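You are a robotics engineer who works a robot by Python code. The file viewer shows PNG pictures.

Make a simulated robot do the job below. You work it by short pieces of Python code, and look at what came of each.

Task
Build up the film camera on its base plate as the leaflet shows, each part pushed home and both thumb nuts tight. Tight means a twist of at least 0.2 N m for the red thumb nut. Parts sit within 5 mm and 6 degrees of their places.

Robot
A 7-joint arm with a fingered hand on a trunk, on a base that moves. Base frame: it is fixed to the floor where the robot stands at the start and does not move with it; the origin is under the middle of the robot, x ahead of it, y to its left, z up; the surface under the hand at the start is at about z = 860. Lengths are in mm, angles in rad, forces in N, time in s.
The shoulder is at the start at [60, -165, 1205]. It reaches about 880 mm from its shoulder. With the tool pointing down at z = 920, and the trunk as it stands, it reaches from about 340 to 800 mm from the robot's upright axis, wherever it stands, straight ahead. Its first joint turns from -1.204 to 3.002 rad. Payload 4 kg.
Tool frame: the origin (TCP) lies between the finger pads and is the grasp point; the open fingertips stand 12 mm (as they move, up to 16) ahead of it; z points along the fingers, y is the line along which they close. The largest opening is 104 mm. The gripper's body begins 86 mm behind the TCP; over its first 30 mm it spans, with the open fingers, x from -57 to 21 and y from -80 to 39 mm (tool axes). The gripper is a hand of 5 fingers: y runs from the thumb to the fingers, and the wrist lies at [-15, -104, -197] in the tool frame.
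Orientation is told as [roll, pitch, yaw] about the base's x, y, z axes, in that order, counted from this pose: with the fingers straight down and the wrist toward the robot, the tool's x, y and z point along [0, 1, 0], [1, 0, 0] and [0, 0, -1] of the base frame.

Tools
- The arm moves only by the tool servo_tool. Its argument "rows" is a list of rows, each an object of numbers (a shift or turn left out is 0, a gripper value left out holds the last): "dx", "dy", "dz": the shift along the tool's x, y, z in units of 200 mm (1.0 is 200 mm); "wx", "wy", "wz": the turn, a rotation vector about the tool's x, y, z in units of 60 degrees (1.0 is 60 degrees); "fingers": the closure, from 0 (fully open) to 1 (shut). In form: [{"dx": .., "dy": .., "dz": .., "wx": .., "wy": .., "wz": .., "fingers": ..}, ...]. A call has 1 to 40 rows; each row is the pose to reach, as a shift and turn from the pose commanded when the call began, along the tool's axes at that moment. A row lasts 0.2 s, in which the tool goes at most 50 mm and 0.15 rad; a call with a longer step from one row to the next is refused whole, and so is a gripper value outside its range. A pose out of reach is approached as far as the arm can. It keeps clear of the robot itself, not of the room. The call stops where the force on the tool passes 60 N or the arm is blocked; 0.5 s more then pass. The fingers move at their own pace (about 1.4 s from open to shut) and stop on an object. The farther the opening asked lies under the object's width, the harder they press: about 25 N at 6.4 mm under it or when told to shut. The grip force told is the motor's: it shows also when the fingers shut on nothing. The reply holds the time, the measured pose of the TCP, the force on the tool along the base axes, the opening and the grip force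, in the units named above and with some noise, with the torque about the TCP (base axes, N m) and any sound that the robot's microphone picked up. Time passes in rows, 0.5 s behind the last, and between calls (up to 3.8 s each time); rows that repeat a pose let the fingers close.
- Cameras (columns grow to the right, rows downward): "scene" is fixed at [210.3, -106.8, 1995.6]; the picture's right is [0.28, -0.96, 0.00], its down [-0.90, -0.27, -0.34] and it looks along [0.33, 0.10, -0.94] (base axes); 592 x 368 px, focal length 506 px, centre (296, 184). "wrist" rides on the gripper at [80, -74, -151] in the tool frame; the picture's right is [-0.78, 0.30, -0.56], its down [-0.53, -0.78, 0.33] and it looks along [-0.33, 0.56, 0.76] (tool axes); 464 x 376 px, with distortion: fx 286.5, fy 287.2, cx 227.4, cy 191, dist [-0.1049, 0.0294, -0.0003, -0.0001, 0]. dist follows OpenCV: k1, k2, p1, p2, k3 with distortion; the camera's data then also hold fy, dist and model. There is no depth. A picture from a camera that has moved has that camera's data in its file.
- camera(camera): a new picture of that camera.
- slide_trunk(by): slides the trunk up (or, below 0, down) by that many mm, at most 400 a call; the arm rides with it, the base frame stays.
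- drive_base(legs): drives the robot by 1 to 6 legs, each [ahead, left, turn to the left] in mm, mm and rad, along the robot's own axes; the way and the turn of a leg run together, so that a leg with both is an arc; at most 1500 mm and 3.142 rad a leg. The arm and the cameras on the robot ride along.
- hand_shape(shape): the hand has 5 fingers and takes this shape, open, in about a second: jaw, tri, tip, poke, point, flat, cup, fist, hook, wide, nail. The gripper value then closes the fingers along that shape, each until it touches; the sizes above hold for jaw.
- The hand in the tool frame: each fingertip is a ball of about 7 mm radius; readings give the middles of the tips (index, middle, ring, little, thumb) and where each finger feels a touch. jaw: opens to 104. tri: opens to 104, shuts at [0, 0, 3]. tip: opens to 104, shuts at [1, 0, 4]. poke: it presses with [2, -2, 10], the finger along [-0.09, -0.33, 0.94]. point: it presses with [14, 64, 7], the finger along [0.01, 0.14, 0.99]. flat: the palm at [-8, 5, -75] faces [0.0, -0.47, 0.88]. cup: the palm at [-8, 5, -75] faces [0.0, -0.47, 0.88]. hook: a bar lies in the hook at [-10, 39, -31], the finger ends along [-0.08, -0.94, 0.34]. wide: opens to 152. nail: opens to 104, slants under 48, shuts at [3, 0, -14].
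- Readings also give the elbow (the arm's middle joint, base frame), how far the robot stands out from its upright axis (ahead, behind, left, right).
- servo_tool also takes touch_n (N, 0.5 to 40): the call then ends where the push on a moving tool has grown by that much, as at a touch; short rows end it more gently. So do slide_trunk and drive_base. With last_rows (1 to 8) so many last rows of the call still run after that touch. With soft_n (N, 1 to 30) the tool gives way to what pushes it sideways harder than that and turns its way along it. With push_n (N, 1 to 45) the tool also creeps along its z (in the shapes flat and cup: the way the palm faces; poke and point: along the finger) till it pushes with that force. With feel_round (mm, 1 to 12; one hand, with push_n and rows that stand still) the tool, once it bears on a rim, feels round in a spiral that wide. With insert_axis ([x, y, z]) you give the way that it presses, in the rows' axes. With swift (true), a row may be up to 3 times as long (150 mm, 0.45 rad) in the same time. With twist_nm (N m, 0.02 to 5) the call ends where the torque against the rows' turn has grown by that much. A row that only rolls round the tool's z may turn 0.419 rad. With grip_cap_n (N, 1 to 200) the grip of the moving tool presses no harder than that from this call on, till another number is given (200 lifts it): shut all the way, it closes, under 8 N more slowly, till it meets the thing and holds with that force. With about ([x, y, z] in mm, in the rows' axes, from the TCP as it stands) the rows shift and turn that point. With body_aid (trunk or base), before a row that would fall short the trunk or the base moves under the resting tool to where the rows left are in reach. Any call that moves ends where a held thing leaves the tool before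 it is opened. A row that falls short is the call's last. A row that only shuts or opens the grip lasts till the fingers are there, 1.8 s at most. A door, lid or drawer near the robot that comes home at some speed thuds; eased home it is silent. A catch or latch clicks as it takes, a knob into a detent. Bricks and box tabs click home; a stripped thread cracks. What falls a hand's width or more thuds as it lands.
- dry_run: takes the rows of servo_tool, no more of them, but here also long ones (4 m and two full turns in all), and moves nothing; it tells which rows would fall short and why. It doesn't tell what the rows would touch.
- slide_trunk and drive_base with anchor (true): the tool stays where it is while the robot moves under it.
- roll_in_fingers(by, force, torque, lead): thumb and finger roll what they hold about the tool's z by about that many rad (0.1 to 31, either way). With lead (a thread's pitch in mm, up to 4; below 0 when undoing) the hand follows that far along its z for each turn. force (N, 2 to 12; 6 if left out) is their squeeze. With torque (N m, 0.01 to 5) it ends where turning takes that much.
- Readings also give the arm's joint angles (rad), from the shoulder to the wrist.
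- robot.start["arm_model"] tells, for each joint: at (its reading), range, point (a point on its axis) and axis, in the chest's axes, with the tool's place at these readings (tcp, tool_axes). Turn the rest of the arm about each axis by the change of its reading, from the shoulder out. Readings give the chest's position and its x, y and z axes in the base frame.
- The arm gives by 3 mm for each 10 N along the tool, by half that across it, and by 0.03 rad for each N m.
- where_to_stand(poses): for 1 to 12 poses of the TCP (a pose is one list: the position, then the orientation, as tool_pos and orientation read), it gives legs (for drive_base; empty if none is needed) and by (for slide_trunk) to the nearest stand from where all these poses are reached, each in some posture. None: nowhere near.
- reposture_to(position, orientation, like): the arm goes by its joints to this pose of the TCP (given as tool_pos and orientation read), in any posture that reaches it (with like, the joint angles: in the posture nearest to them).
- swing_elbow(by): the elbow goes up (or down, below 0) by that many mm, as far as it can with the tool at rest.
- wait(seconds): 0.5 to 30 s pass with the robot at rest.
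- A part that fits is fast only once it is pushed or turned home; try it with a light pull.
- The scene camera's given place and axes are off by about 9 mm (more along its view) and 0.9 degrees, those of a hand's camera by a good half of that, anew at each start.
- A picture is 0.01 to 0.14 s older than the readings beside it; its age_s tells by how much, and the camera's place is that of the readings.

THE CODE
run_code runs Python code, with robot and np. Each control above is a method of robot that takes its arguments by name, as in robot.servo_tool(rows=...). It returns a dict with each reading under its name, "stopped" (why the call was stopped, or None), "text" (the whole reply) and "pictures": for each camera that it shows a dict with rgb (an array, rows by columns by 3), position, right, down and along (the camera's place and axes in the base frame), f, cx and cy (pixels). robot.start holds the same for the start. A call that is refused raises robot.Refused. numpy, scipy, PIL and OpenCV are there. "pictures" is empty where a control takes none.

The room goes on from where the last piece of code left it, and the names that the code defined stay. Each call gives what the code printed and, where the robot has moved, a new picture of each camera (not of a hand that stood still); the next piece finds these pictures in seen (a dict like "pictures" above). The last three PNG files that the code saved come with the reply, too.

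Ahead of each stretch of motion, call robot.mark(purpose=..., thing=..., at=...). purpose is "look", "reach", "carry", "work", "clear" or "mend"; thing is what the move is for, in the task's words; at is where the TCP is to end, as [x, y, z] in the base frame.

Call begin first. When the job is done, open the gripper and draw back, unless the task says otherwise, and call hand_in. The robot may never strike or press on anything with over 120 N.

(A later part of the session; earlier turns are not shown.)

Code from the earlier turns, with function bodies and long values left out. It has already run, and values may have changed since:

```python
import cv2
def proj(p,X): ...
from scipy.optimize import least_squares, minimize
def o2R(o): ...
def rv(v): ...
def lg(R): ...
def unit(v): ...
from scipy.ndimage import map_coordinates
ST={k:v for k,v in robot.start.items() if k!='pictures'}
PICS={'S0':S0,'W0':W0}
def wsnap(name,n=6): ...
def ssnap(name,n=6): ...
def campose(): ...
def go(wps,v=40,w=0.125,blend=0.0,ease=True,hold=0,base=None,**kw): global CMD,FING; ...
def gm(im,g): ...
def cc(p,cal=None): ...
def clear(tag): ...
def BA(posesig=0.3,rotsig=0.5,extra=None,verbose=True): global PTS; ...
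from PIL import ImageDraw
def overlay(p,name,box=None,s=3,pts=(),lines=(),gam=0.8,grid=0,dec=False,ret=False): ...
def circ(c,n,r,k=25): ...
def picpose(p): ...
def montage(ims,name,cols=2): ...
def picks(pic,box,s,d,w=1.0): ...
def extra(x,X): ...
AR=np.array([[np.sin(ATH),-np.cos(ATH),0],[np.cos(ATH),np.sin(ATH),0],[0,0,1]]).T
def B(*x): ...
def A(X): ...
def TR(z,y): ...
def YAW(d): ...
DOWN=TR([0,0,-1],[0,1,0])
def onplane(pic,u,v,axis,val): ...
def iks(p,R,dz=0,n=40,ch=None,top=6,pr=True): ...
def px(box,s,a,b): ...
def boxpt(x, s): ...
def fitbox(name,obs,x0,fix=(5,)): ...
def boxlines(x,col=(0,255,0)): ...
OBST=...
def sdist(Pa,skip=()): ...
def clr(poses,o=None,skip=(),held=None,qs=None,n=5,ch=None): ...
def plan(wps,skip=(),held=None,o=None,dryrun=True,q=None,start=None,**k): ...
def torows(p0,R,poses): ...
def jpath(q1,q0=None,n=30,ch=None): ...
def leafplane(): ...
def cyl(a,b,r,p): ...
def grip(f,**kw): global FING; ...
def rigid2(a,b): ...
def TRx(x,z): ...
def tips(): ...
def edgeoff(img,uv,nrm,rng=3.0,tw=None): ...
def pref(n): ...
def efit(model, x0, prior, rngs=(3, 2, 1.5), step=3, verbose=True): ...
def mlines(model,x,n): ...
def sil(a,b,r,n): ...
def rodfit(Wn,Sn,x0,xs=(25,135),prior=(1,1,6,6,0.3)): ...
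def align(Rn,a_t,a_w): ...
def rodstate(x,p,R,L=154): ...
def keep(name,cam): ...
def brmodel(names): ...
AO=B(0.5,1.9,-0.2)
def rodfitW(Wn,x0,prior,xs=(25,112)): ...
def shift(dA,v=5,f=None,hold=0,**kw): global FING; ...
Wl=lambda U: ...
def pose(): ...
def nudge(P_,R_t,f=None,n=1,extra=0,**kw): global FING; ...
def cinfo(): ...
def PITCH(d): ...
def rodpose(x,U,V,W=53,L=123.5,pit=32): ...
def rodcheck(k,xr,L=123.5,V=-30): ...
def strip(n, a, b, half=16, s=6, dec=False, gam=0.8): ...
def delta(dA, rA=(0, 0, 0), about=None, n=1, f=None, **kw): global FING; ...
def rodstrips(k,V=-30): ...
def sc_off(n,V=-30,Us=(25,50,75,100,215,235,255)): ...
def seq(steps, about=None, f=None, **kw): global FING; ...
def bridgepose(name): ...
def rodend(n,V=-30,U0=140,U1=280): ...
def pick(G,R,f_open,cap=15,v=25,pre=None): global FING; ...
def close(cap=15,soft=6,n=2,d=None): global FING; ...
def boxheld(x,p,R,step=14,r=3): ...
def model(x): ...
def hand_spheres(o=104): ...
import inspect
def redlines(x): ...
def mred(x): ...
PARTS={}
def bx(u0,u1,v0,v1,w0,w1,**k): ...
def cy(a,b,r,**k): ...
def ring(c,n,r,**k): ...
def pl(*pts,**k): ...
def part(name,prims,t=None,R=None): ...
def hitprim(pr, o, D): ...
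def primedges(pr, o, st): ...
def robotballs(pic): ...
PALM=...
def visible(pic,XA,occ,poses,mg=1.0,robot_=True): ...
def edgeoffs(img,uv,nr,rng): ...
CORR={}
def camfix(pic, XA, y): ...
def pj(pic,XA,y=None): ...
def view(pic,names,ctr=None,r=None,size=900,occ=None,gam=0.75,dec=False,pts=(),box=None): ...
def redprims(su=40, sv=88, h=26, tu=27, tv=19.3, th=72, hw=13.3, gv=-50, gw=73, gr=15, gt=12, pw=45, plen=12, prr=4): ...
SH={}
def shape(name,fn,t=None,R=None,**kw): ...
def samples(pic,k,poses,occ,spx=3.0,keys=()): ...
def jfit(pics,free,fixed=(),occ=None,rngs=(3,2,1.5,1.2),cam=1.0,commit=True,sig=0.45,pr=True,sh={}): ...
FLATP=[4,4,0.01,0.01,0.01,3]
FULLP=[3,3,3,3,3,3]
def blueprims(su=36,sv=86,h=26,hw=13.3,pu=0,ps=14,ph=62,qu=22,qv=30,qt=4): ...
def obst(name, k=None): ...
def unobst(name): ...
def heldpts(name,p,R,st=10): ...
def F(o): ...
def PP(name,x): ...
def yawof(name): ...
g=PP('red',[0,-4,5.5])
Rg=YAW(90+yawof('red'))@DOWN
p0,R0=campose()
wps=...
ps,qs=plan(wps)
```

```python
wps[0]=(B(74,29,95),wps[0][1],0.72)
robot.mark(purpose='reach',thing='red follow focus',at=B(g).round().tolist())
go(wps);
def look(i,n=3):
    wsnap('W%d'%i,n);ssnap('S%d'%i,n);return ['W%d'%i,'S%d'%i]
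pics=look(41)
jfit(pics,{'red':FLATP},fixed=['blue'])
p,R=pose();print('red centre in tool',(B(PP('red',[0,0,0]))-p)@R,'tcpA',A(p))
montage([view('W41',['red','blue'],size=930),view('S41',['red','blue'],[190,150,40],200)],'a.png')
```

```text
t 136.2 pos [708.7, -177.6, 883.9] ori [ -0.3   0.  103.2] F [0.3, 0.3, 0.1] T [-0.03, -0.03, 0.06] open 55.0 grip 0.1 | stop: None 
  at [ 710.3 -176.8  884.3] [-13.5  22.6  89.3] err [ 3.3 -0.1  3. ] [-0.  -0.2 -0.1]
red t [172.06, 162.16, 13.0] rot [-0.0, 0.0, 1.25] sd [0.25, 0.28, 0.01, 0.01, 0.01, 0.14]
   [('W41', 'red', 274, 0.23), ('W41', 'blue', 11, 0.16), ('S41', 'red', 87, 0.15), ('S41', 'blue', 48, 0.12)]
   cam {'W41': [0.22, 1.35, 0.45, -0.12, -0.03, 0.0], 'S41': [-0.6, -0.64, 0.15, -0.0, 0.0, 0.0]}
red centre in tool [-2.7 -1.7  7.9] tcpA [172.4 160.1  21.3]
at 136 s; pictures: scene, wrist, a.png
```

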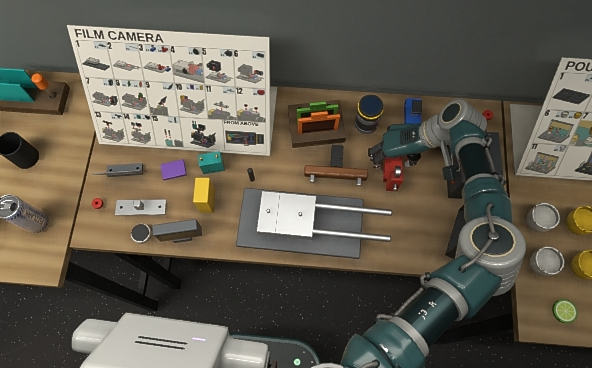

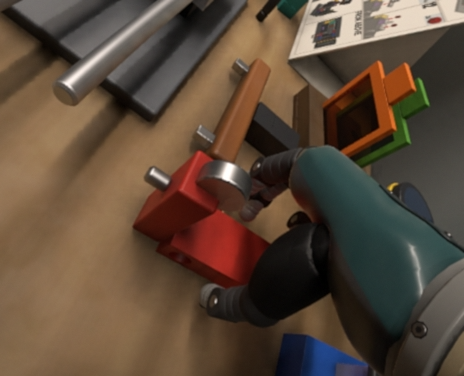

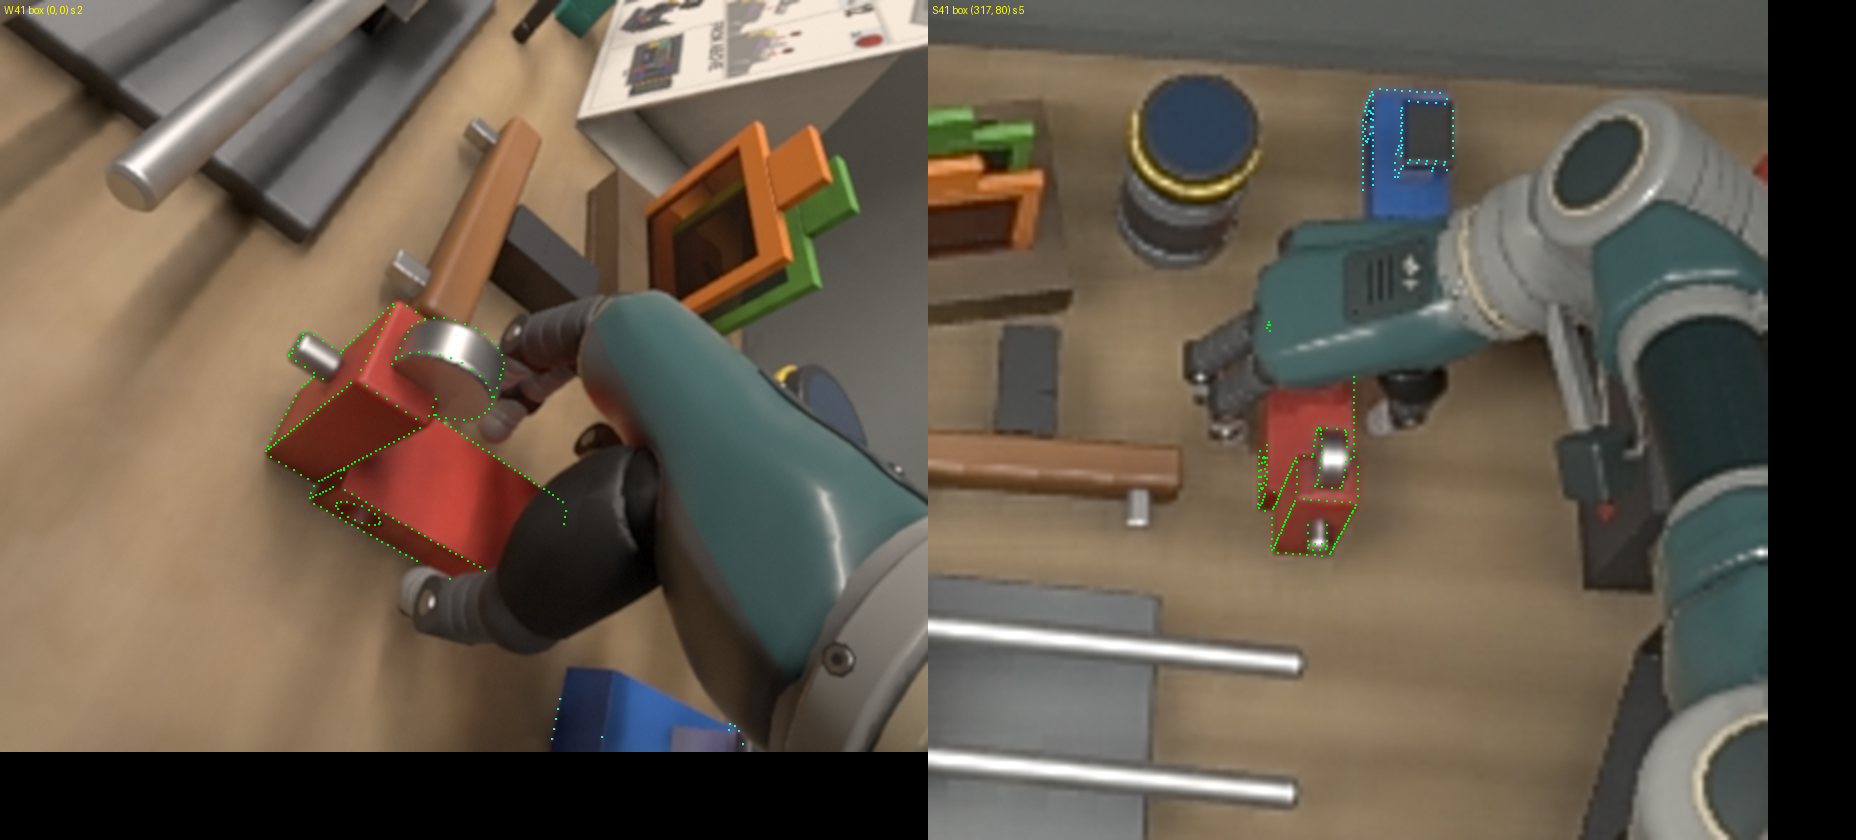

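```python
def intool(name,pic,x=(0,0,0)):
    p,R=picpose(pic);y=CORR.get(pic,np.zeros(6));X=camfix(pic,PP(name,x)[None],y)[0]
    return (B(X)-p)@R,R.T@AR@rv(np.radians(y[3:]))@PARTS[name]['R']
c,Rt=intool('red','W41');print(c,np.round(Rt,3))
d=np.clip(c-[-4,0,5.5],-3,3);print(d)
close(soft=6,d=d)
```

```text
[-2.2 -0.3  8.3] [[ 0. -1. -0.]
 [-1. -0. -0.]
 [ 0.  0. -1.]]
[ 1.8 -0.3  2.8]
t 138.1 pos [708.8, -178.9, 880.1] ori [ -0.3   0.  103.2] F [-0.9, 0.5, 0.2] T [0.02, 0.01, -0.02] open 35.8 grip 5.8 | stop: None 
  tips [[8.0, 24.5, 4.7], [-7.6, 24.1, 3.8], [-0.6, -26.7, 2.7]] touch [[8.8, 18.8, 4.2], [-8.8, 18.5, 4.3], None, None, [0.0, -21.6, 2.8]] dz [-0.5, 0.5, None, None, 0.1]
at 138 s; pictures: scene, wrist
```

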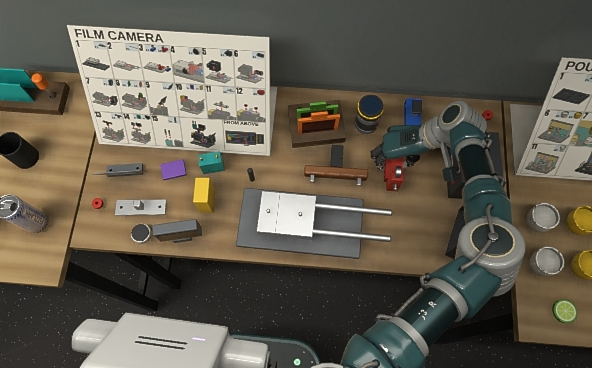

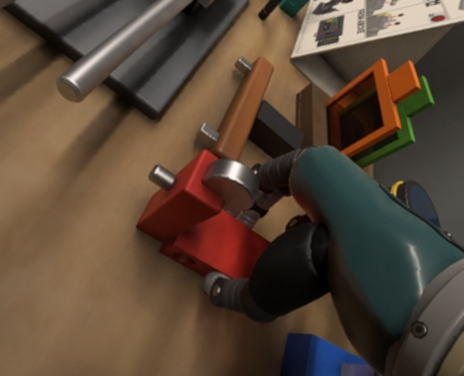

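```python
def attach(name,pic):
    global HELD
    c,Rt=intool(name,pic);HELD=(name,c,Rt);print('held',name,'at',c,'rot off deg',np.degrees(lg(Rt@np.round(Rt).T)) if abs(np.linalg.det(np.round(Rt))-1)<.1 else np.round(Rt,2))
def toolfor(t,Rp=None):
    Rp=np.eye(3) if Rp is None else (YAW(Rp) if np.isscalar(Rp) else Rp);R=AR@Rp@HELD[2].T;return B(t)-R@HELD[1],R
def follow(pic=None):
    p,R=picpose(pic) if pic else pose();PARTS[HELD[0]]['t']=A(p+R@HELD[1]);PARTS[HELD[0]]['R']=AR.T@R@HELD[2]
def heldS():
    P=PARTS[HELD[0]];X=np.concatenate([primedges(dict(pr,noedge=0),np.array([1e4,3e3,5e3]),10)[0] for pr in P['prims']]);return np.c_[HELD[1]+X@HELD[2].T,np.zeros(len(X))]
keep('W42','wrist');jfit(['W42'],{'red':FLATP},cam=0.5);attach('red','W42');unobst('red')
p,R=pose();Pa,Ra=toolfor([199,0,53]);print(A(Pa))
wps=[(p+AR@[2,-3,35],R,1.0,20),(toolfor([218,75,68])[0],Ra,1.0),(toolfor([216,2,55])[0],Ra,1.0,30),(Pa,Ra,1.0,12)]
ps,qs=plan(wps,held=heldS(),o=40,skip=('table',),dryrun=False)
robot.mark(purpose='carry',thing='red follow focus',at=Pa.round().tolist())
go(wps,grip_cap_n=16);cinfo()
pics=look(43);follow('W43')
jfit(pics,{'red':FULLP,'rodN':[1,.3,.3,.01,.5,.5],'rodF':[1,.3,.3,.01,.5,.5]},fixed=['base']);attach('red','W43')
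montage([view('W43',['red','rodN','rodF','base'],size=930),view('S43',['red','rodN','rodF','base'],[130,0,50],150)],'a.png')
```

```text
red t [174.09, 162.67, 13.0] rot [-0.0, 0.0, 0.47] sd [0.53, 0.46, 0.01, 0.01, 0.01, 0.15]
   [('W42', 'red', 269, 0.26)]
   cam {'W42': [0.02, 0.01, 0.15, -0.08, -0.02, -0.0]}
held red at [-3.6 -1.4  4.6] rot off deg [-0.   0.3  1.4]
[197.7  -3.6  57.6]
rows 10 err 0.0 q [1.27, 1.38, -1.64, 1.65, 2.18, -1.12, -1.59] margin [1.61, 1.14, 0.81, 0.62, 0.41, 0.46, 1.1] elbowA [ 369.5 -278.9  369.6]
clear: [('rodN', 1, 'row9', 's0'), ('hood', 8, 'row7', 's24'), ('rodF', 9, 'row9', 's152'), ('handle', 17, 'row0', 's6'), ('body', 18, 'row1', 's24')]
t 140.6 pos [553.1, -233.9, 920.0] ori [ -0.3   0.2 103. ] F [-0.8, 0.9, -3.1] T [-0.01, -0.08, 0.01] open 31.7 grip 16.2 | stop: None 
  at [ 553.9 -233.6  920. ] [-13.6  22.7  89.1] err [ 0.1  0.2 -0.4] [-0.2 -0.   0.4]
  tips [[8.6, 22.7, 4.3], [-8.0, 22.8, 4.0], [0.3, -25.7, 2.9]] touch [[9.2, 18.8, 3.8], [-7.7, 18.6, 3.9], None, None, [-0.5, -20.6, 2.4]] dz [-0.5, -0.1, None, None, -0.5]
red t [200.72, 0.64, 54.19] rot [0.58, 1.18, -1.93] sd [0.28, 0.18, 0.46, 0.13, 0.18, 0.2]
rodN t [0.47, -30.1, 53.01] rot [0.0, -0.12, -0.14] sd [0.67, 0.16, 0.28, 0.01, 0.43, 0.16]
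rodF t [0.74, 29.57, 52.75] rot [-0.0, 0.31, -0.3] sd [0.5, 0.19, 0.25, 0.01, 0.23, 0.16]
   [('W43', 'red', 188, 0.24), ('W43', 'rodN', 68, 0.2), ('W43', 'rodF', 45, 0.14), ('W43', 'base', 326, 0.17), ('S43', 'red', 82, 0.2), ('S43', 'rodN', 55, 0.1), ('S43', 'rodF', 51, 0.13), ('S43', 'base', 248, 0.19)]
   cam {'W43': [0.52, -0.13, -0.06, 0.05, 0.16, 0.14], 'S43': [-1.44, -0.63, -1.87, -0.0, 0.0, -0.0]}
held red at [-3.8 -3.1  2.8] rot off deg [-1.5 -0.4  3.6]
at 141 s; pictures: scene, wrist, a.png
```

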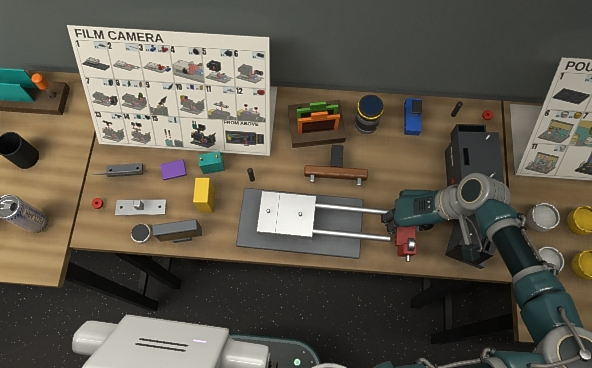

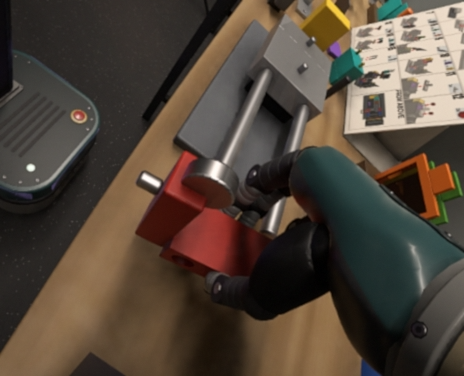

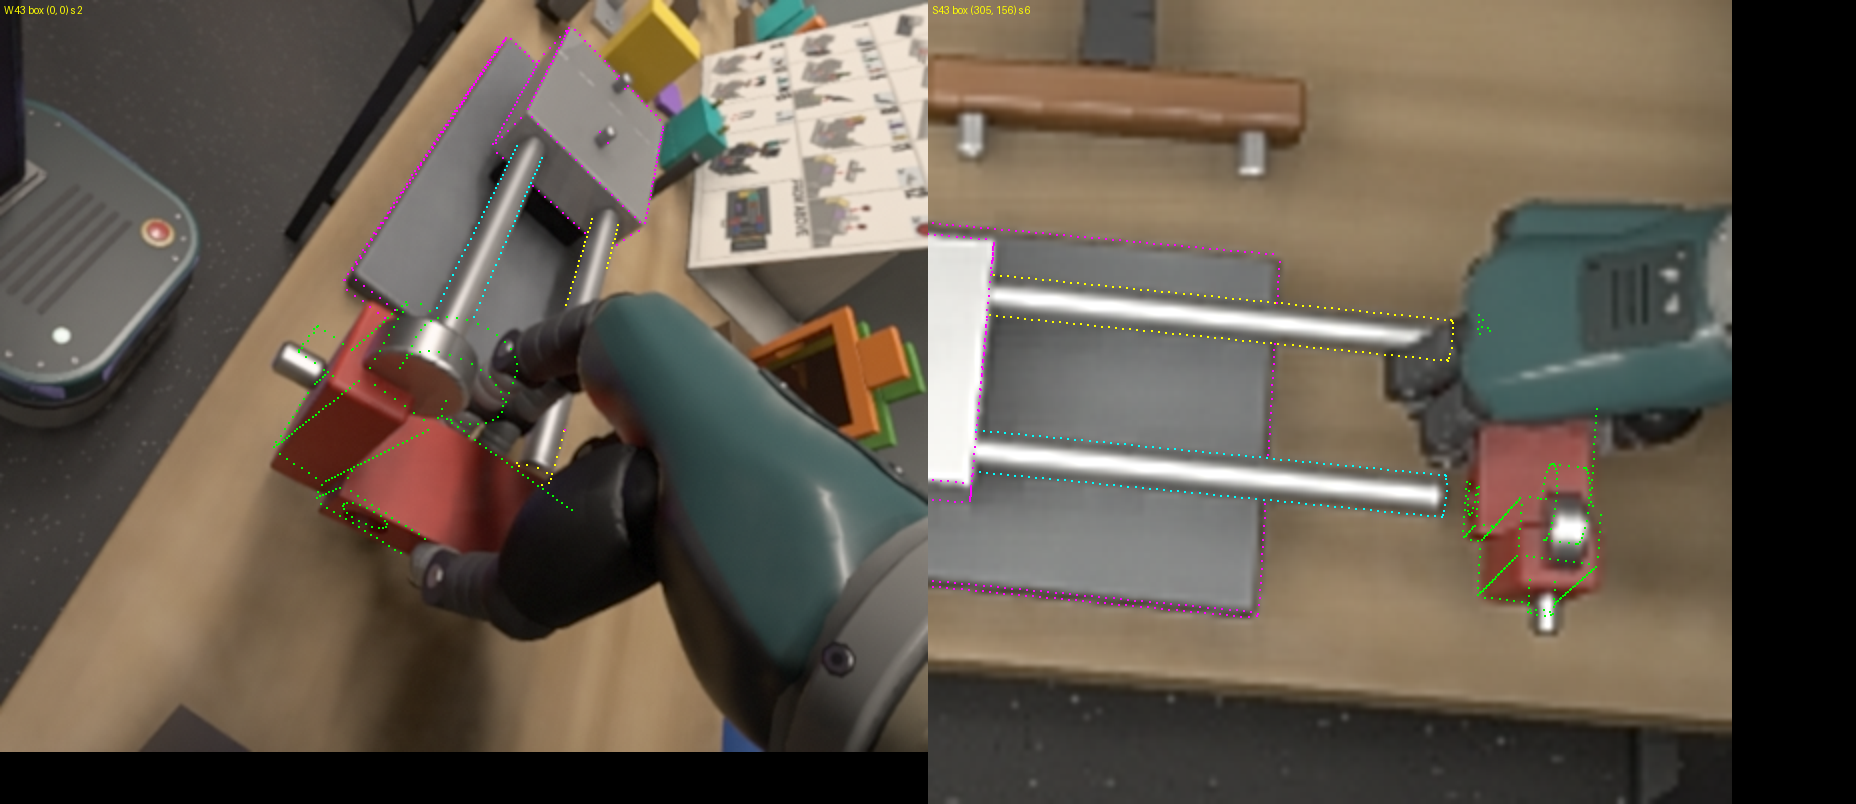

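```python
def setp(name,t=None,r=None,about=None):
    P=PARTS[name]
    if t is not None: P['t']=np.array(t,float)
    if r is not None: P['R']=rv(np.radians(r))
setp('red',[199.5,0,53.5],[9,0,-2])
jfit(pics,{'red':[3,3,3,5,3,3]},fixed=['base','rodN','rodF'],rngs=(6,4,3,2,1.5,1.2));attach('red','W43')
montage([view('W43',['red','rodN','rodF'],[195,-20,75],75,occ=['base']),view('S43',['red','rodN','rodF','base'],[180,-10,50],80)],'a.png')
```

```text
red t [198.99, 0.48, 51.84] rot [7.28, -0.48, 2.01] sd [0.22, 0.14, 0.37, 0.1, 0.14, 0.11]
   [('W43', 'red', 242, 0.21), ('W43', 'base', 322, 0.18), ('W43', 'rodN', 71, 0.19), ('W43', 'rodF', 41, 0.12), ('S43', 'red', 101, 0.22), ('S43', 'base', 248, 0.19), ('S43', 'rodN', 55, 0.1), ('S43', 'rodF', 51, 0.13)]
   cam {'W43': [0.01, 0.29, -0.41, 0.01, 0.18, 0.17], 'S43': [-1.29, -1.0, -0.78, -0.0, 0.0, -0.0]}
held red at [-4.  -0.7  5.5] rot off deg [ 0.2 -7.  -0.4]
at 141 s; pictures: a.png
```

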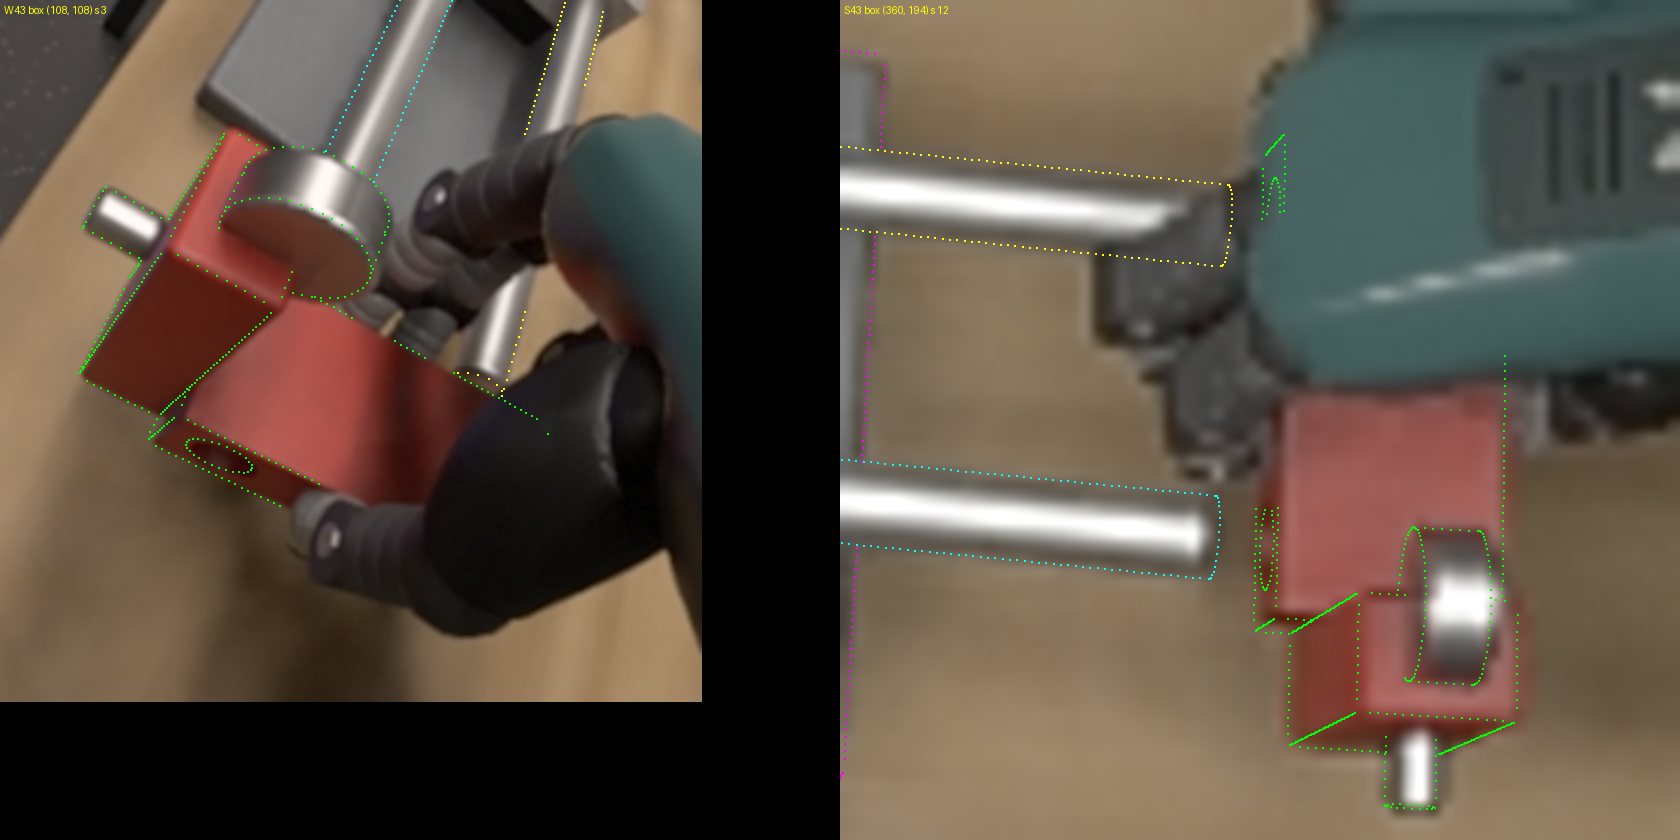

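```python
def bring(t,Rp=None,n=2,**kw):
    # move the held part from its fitted pose to the target, relative to the commanded pose
    P=PARTS[HELD[0]];Rp=np.eye(3) if Rp is None else (YAW(Rp) if np.isscalar(Rp) else Rp)
    return delta(np.array(t,float)-P['t'],np.degrees(lg(Rp@P['R'].T)),about=P['t'],n=n,**kw)
bring([193,-0.7,52.7],-0.2,n=3)
pics=look(44);follow('W44')
jfit(pics,{'red':FULLP},fixed=['base','rodN','rodF']);attach('red','W44');print(PP('rodN',[169,0,0]),PP('rodF',[169,0,0]),PP('red',[-20,-30,0]),PP('red',[-20,30,0]))
montage([view('W44',['red','rodN','rodF'],[195,-20,75],75,occ=['base'],size=1000),view('S44',['red','rodN','rodF','base'],[180,-10,50],80)],'a.png')
```

```text
t 141.7 pos [552.2, -228.2, 919.8] ori [  7.3  -0.4 100.4] F [0.0, 0.5, -2.2] T [-0.01, -0.07, 0.03] open 31.3 grip 16.3 | stop: None 
  moved [-5.6  0.7  0.7] [-7.4  0.5 -2.7] nowA [192.   -2.7  57.9] FA [-0.5  0.1 -2.2] TA [0.07, -0.02, 0.03]
red t [192.74, 0.4, 52.76] rot [-0.49, 0.48, -1.51] sd [0.22, 0.12, 0.37, 0.1, 0.14, 0.12]
   [('W44', 'red', 256, 0.23), ('W44', 'base', 340, 0.14), ('W44', 'rodN', 62, 0.29), ('W44', 'rodF', 42, 0.14), ('S44', 'red', 86, 0.1), ('S44', 'base', 247, 0.19), ('S44', 'rodN', 53, 0.09), ('S44', 'rodF', 46, 0.12)]
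   cam {'W44': [0.43, 0.5, 0.32, -0.19, -0.01, -0.06], 'S44': [-1.33, -0.86, -1.13, -0.0, 0.0, -0.0]}
held red at [-3.8 -1.3  4.6] rot off deg [-0.2 -6.5  0.6]
[169.5 -30.5  53.4] [169.7  28.7  51.8] [172.  -29.1  53.2] [173.5  30.9  52.7]
at 142 s; pictures: scene, wrist, a.png
```

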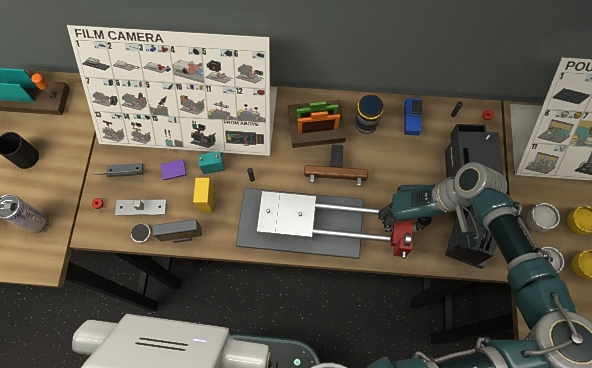

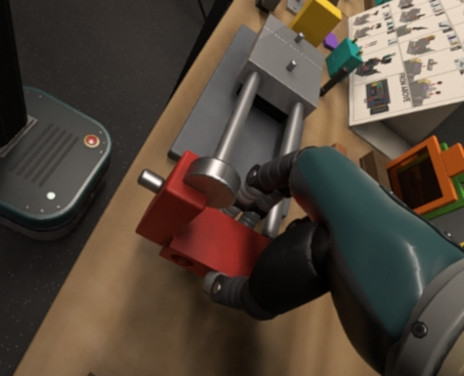

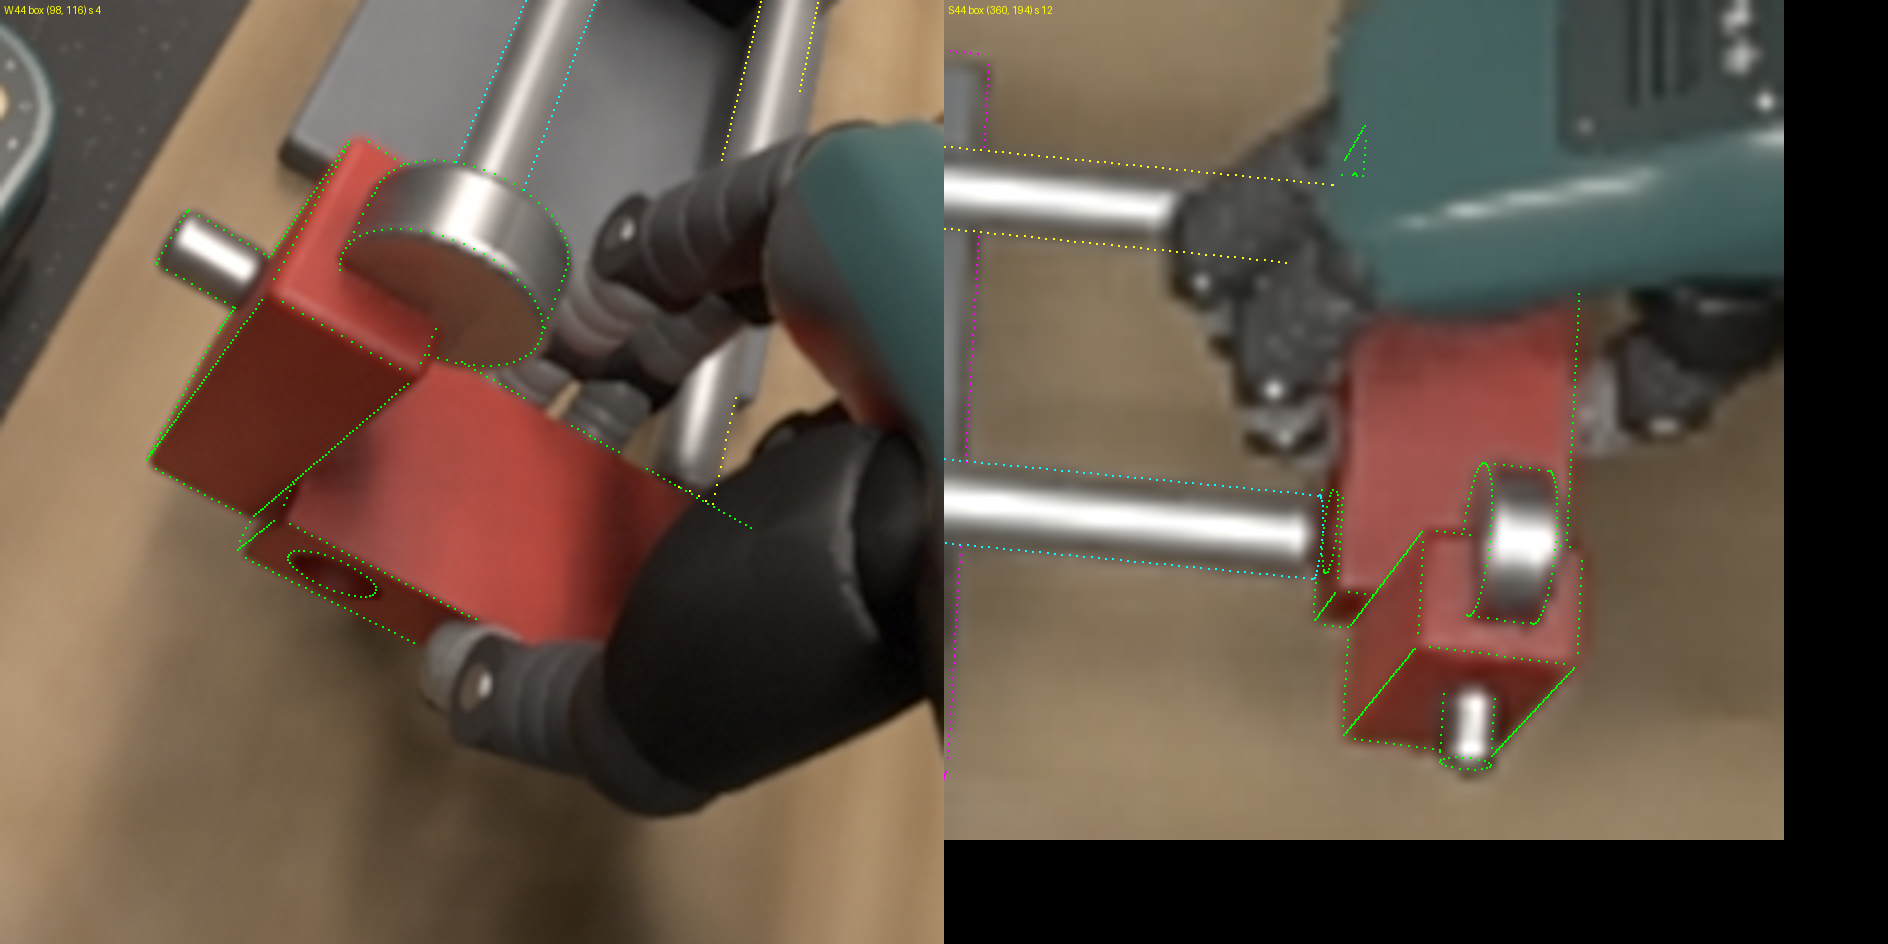

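```python
robot.mark(purpose='work',thing='red follow focus',at=toolfor([75,0,53])[0].round().tolist())
c=PARTS['red']['t'];r_=[0.2,-0.4,1.2]
seq([([-1,-1.3,-0.1],r_)]+[([-u,-1.3,-0.1],r_) for u in(4,8,12,16)],about=c,touch_n=6)
pics=look(45);follow('W45')
jfit(pics,{'red':FULLP},fixed=['base','rodN','rodF']);attach('red','W45')
montage([view('W45',['red','rodN','rodF'],[185,-20,75],75,occ=['base'],size=1000),view('S45',['red','rodN','rodF','base'],[180,-10,50],80)],'a.png')
```

```text
t 143.2 pos [545.6, -214.1, 920.3] ori [  7.   -0.1 101.6] F [-1.1, 0.0, -2.9] T [0.03, -0.07, -0.01] open 31.3 grip 16.2 | stop: None 
  moved [-15.5  -4.1   1.6] [-0.  -0.3  1.3] nowA [176.4  -6.9  59.5] FA [-0.2 -1.1 -2.9] TA [0.07, 0.02, -0.01]
red t [178.81, -2.7, 53.57] rot [-1.42, -0.48, -0.17] sd [0.23, 0.12, 0.39, 0.1, 0.14, 0.12]
   [('W45', 'red', 249, 0.2), ('W45', 'base', 345, 0.2), ('W45', 'rodN', 58, 0.29), ('W45', 'rodF', 28, 0.11), ('S45', 'red', 85, 0.23), ('S45', 'base', 246, 0.18), ('S45', 'rodN', 46, 0.25), ('S45', 'rodF', 39, 0.12)]
   cam {'W45': [-0.97, -3.88, -1.98, 0.88, 0.26, -0.12], 'S45': [-1.75, -0.31, -3.32, -0.0, 0.0, -0.0]}
held red at [-4.  -0.8  6. ] rot off deg [ 0.2 -6.6  0.6]
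at 143 s; pictures: scene, wrist, a.png
```

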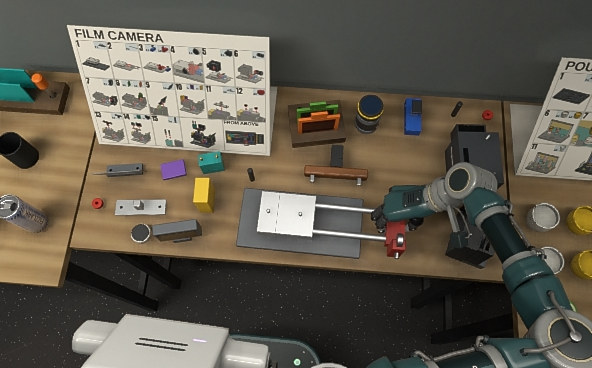

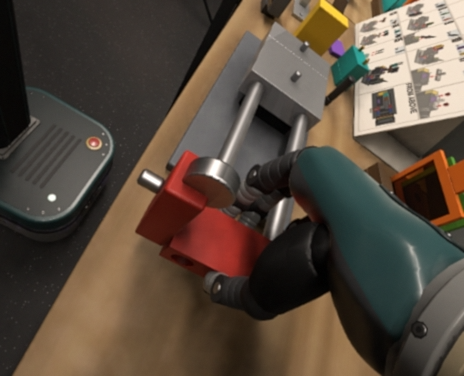

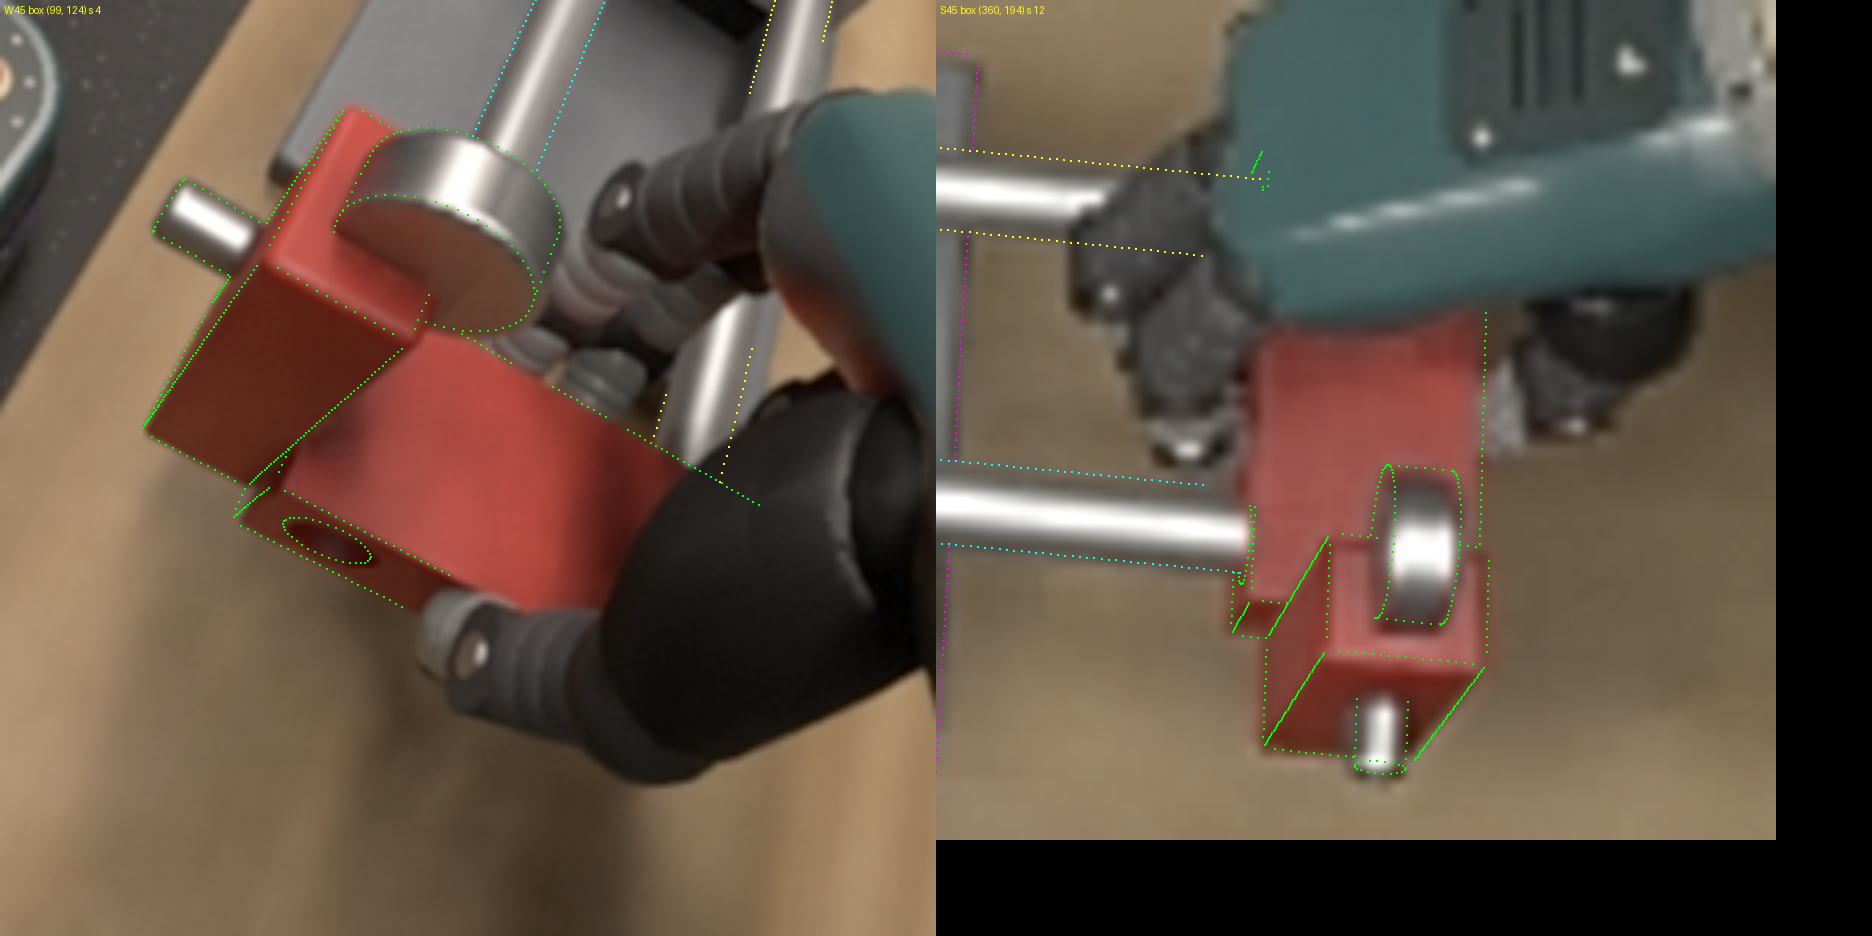

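```python
shift([-118,1.2,-0.5],v=10,touch_n=8);cinfo()
pics=look(46);follow('W46')
jfit(pics,{'red':FULLP},fixed=['base']);attach('red','W46')
montage([view('W46',['red','rodN','rodF','base'],size=1000),view('S46',['red','rodN','rodF','base'],[60,-10,50],140)],'a.png')
```

```text
t 148.3 pos [524.7, -99.0, 921.6] ori [  7.   -0.1 101.6] F [-0.4, 0.0, -0.6] T [0.01, -0.05, -0.03] open 31.1 grip 15.7 | stop: None 
  moved [-118.1    2.1   -0.2] nowA [58.3 -4.8 59.3] FA [-0.1 -0.4 -0.6] TA [0.05, 0.0, -0.03]
  tips [[8.6, 22.7, 4.3], [-9.0, 23.4, 3.3], [-0.6, -25.4, 2.9]] touch [[8.3, 17.7, 4.3], [-9.6, 17.7, 3.9], None, None, [-1.3, -22.0, 2.7]] dz [0.0, 0.6, None, None, -0.2]
red t [60.14, -0.81, 53.43] rot [0.11, 0.11, 0.79] sd [0.16, 0.08, 0.36, 0.09, 0.14, 0.11]
   [('W46', 'red', 242, 0.2), ('W46', 'base', 415, 0.11), ('S46', 'red', 96, 0.17), ('S46', 'base', 237, 0.2)]
   cam {'W46': [-0.11, -0.02, 1.16, -0.2, 0.11, -0.05], 'S46': [-1.48, -0.45, -1.76, -0.0, 0.0, -0.0]}
held red at [-4.  -1.4  4.4] rot off deg [-0.2 -7.  -0.4]
at 148 s; pictures: scene, wrist, a.png
```

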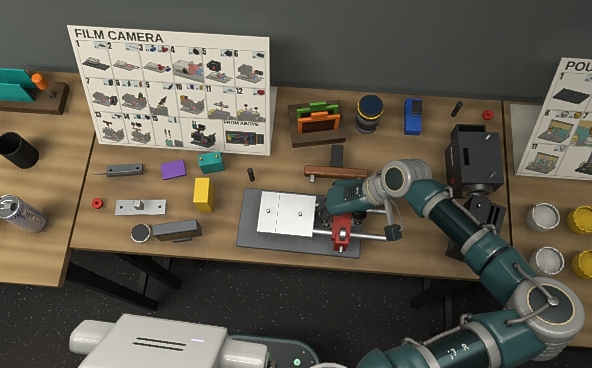

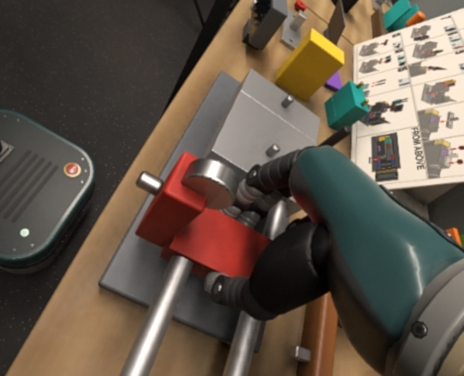

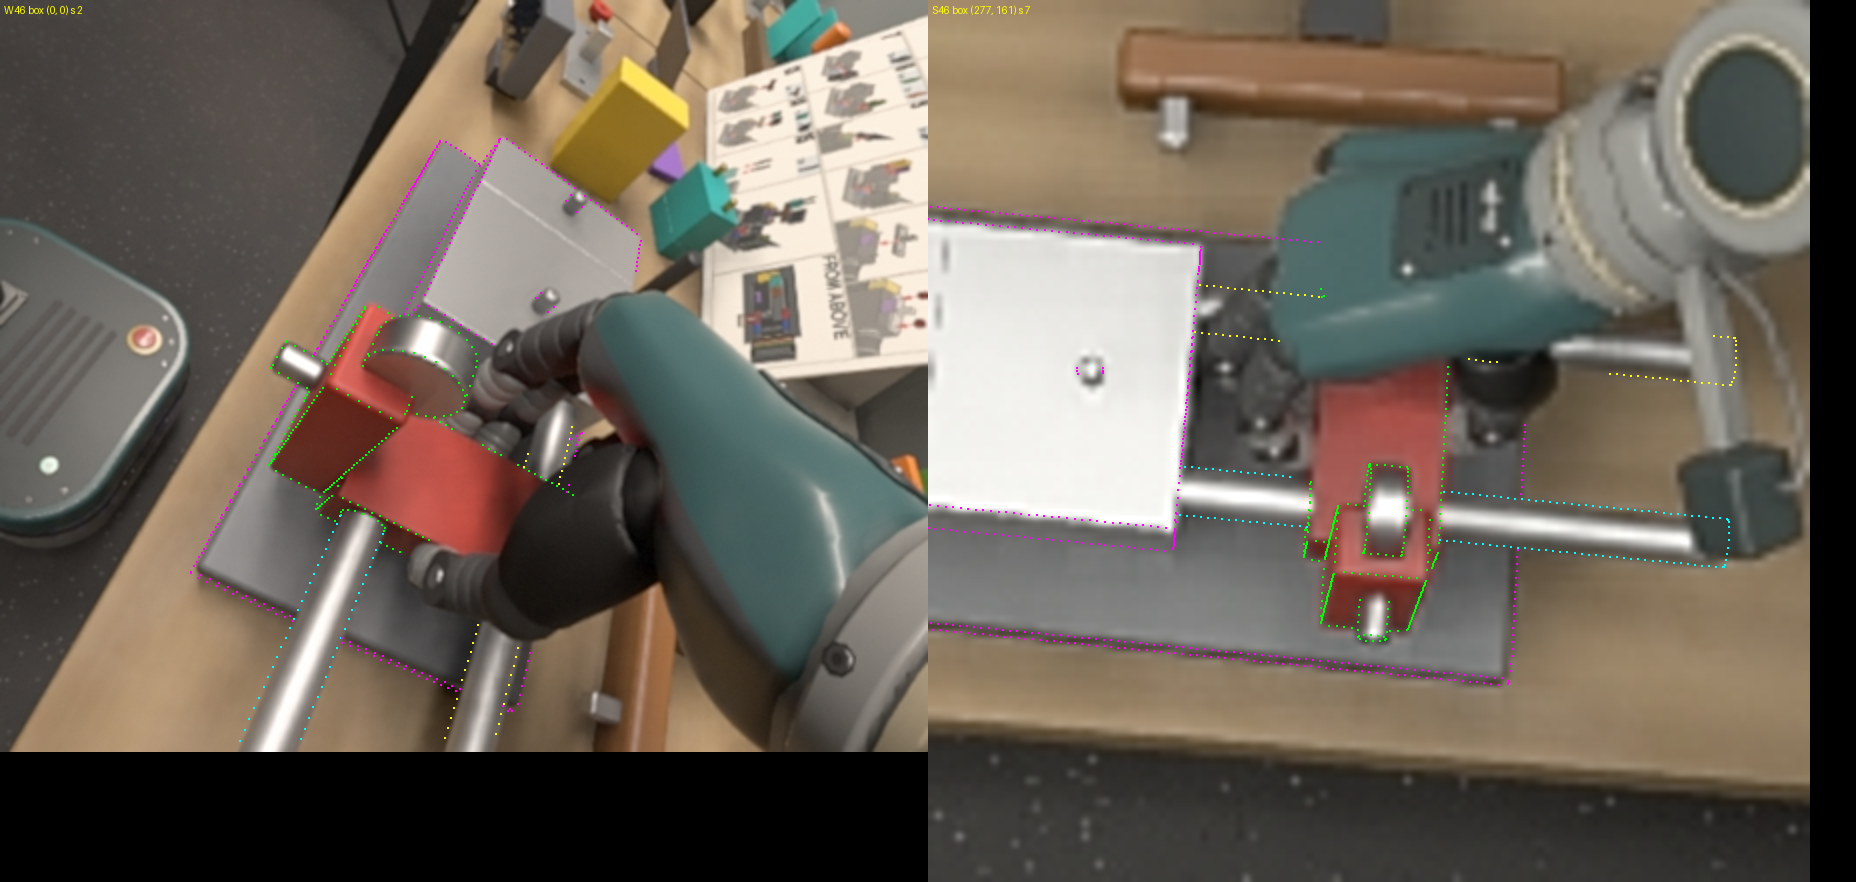

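```python
obst('red');HELD=None
def RU(d): return rv(AR[:,0]*np.radians(d))
def RV(d): return rv(AR[:,1]*np.radians(d))
p0,R0=campose();a0=A(p0)
g=PP('blue',[0,-0.5,5]);Rg=YAW(yawof('blue'))@RU(9)@YAW(90)@DOWN;zg=AR.T@Rg[:,2];print(g,zg)
wps=[(p0,R0,F(52)),(B(a0+[2,4,60]),R0,F(52)),(B(185,190,150),Rg,F(52)),(B(g-zg*85),Rg,F(52)),(B(g),Rg,F(52),22)]
ps,qs=plan(wps,ease=True)
clr(ps[6:],qs=qs[6:],n=8)
```

```text
[215.3 289.8  18. ] [-0.   0.2 -1. ]
rows 19 err 64.4 q [1.28, 0.43, -1.32, 0.05, 2.09, -1.47, -2.15] margin [1.56, 0.83, 0.9, 0.02, 0.75, 0.42, 0.85] elbowA [161.5 -55.8 313.5]
clear: [('red#0', -16, 'row0', 's5'), ('blue#2', -6, 'row18', 's11'), ('rodN', 0, 'row2', 's0'), ('blue#1', 1, 'row18', 's11'), ('table', 5, 'row18', 's0')]
would fall short: row 14, 15, 16, 17, 18, 19 (row 14: the arm is stretched; short by 19.0 mm and 0.0 rad; no clear posture reaches the last pose from here; it does with the base 100.0 mm ahead and 0.0 to the left and the trunk moved by -150.0; with body_aid the robot looks for a place from which the rows are in reach)

clear: [('blue#2', -6, 'row12', 's11'), ('blue#1', 1, 'row12', 's11'), ('table', 5, 'row12', 's0'), ('blue#0', 6, 'row11', 's17'), ('body', 12, 'row12', 's26'), ('wall', 27, 'row12', 's16'), ('lens', 28, 'row11', 's7'), ('holder', 39, 'row12', 's21')]
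at 148 s; pictures: scene, wrist
```

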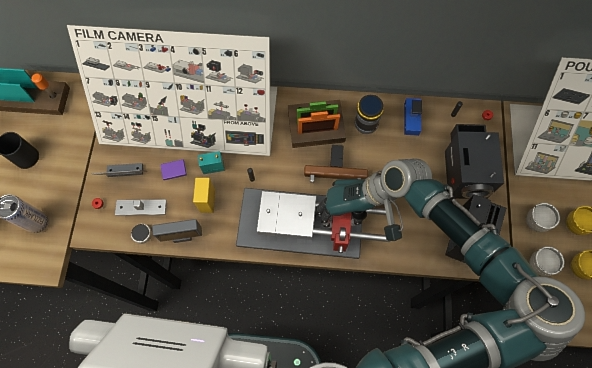

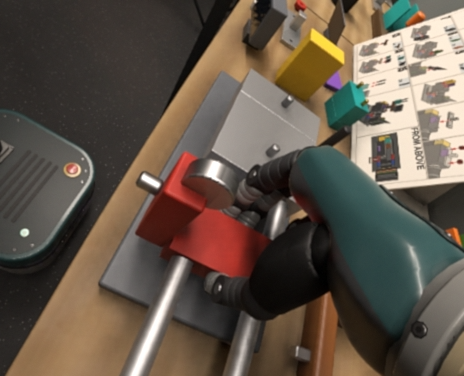

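```python
def edgeV(pic,U,V0,W=0,rng=5):
    X=np.array([[U,V0,W]]);uv=pj(pic,X);tg=unit((pj(pic,X+[1,0.04,0])-uv)[0]);nr=np.array([[-tg[1],tg[0]]]);o,g,ok=edgeoffs(pref(pic),uv,nr,rng)
    dv=((pj(pic,X+[0,1,0])-uv)*nr).sum();return round(V0+o[0]/dv,1),round(g[0])
for n in['S41','S0','W22','W15','W1','W0']:
    print(n,[(U,edgeV(n,U,356+U*0.04,rng=4)) for U in(60,150,170,265,285,370)])
L=[np.array([B(0,356,0),B(420,373,0)])]
montage([overlay('W22','',box=(250,0,400,130),s=6,lines=L,ret=True),overlay('W0','',box=(170,110,320,240),s=6,lines=L,ret=True),overlay('S0','',box=(370,60,520,140),s=6,lines=L,ret=True),overlay('W41','',box=(314,90,464,220),s=6,lines=L,ret=True)],'a.png')
```

```text
S41 [(60, (np.float64(355.2), 59)), (150, (np.float64(357.5), 27)), (170, (np.float64(356.9), 39)), (265, (np.float64(359.8), 31)), (285, (np.float64(359.0), 43)), (370, (np.float64(361.3), 57))]
S0 [(60, (np.float64(354.6), 55)), (150, (np.float64(356.8), 26)), (170, (np.float64(356.3), 37)), (265, (np.float64(359.3), 33)), (285, (np.float64(358.5), 43)), (370, (np.float64(375.2), 13))]
W22 [(60, (np.float64(351.6), 4)), (150, (np.float64(361.5), 2)), (170, (np.float64(355.2), 19)), (265, (np.float64(364.7), 8)), (285, (np.float64(366.8), 13)), (370, (np.float64(359.0), 33))]
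W15 [(60, (np.float64(366.5), 4)), (150, (np.float64(355.2), 9)), (170, (np.float64(355.3), 21)), (265, (np.float64(365.7), 8)), (285, (np.float64(358.3), 22)), (370, (np.float64(360.2), 31))]
W1 [(60, (np.float64(354.6), 21)), (150, (np.float64(367.9), 17)), (170, (np.float64(356.8), 18)), (265, (np.float64(362.5), 47)), (285, (np.float64(370.1), 42)), (370, (np.float64(370.2), 5))]
W0 [(60, (np.float64(354.0), 25)), (150, (np.float64(357.1), 15)), (170, (np.float64(356.5), 21)), (265, (np.float64(358.7), 19)), (285, (np.float64(359.3), 23)), (370, (np.float64(361.2), 33))]
at 148 s; pictures: a.png
```

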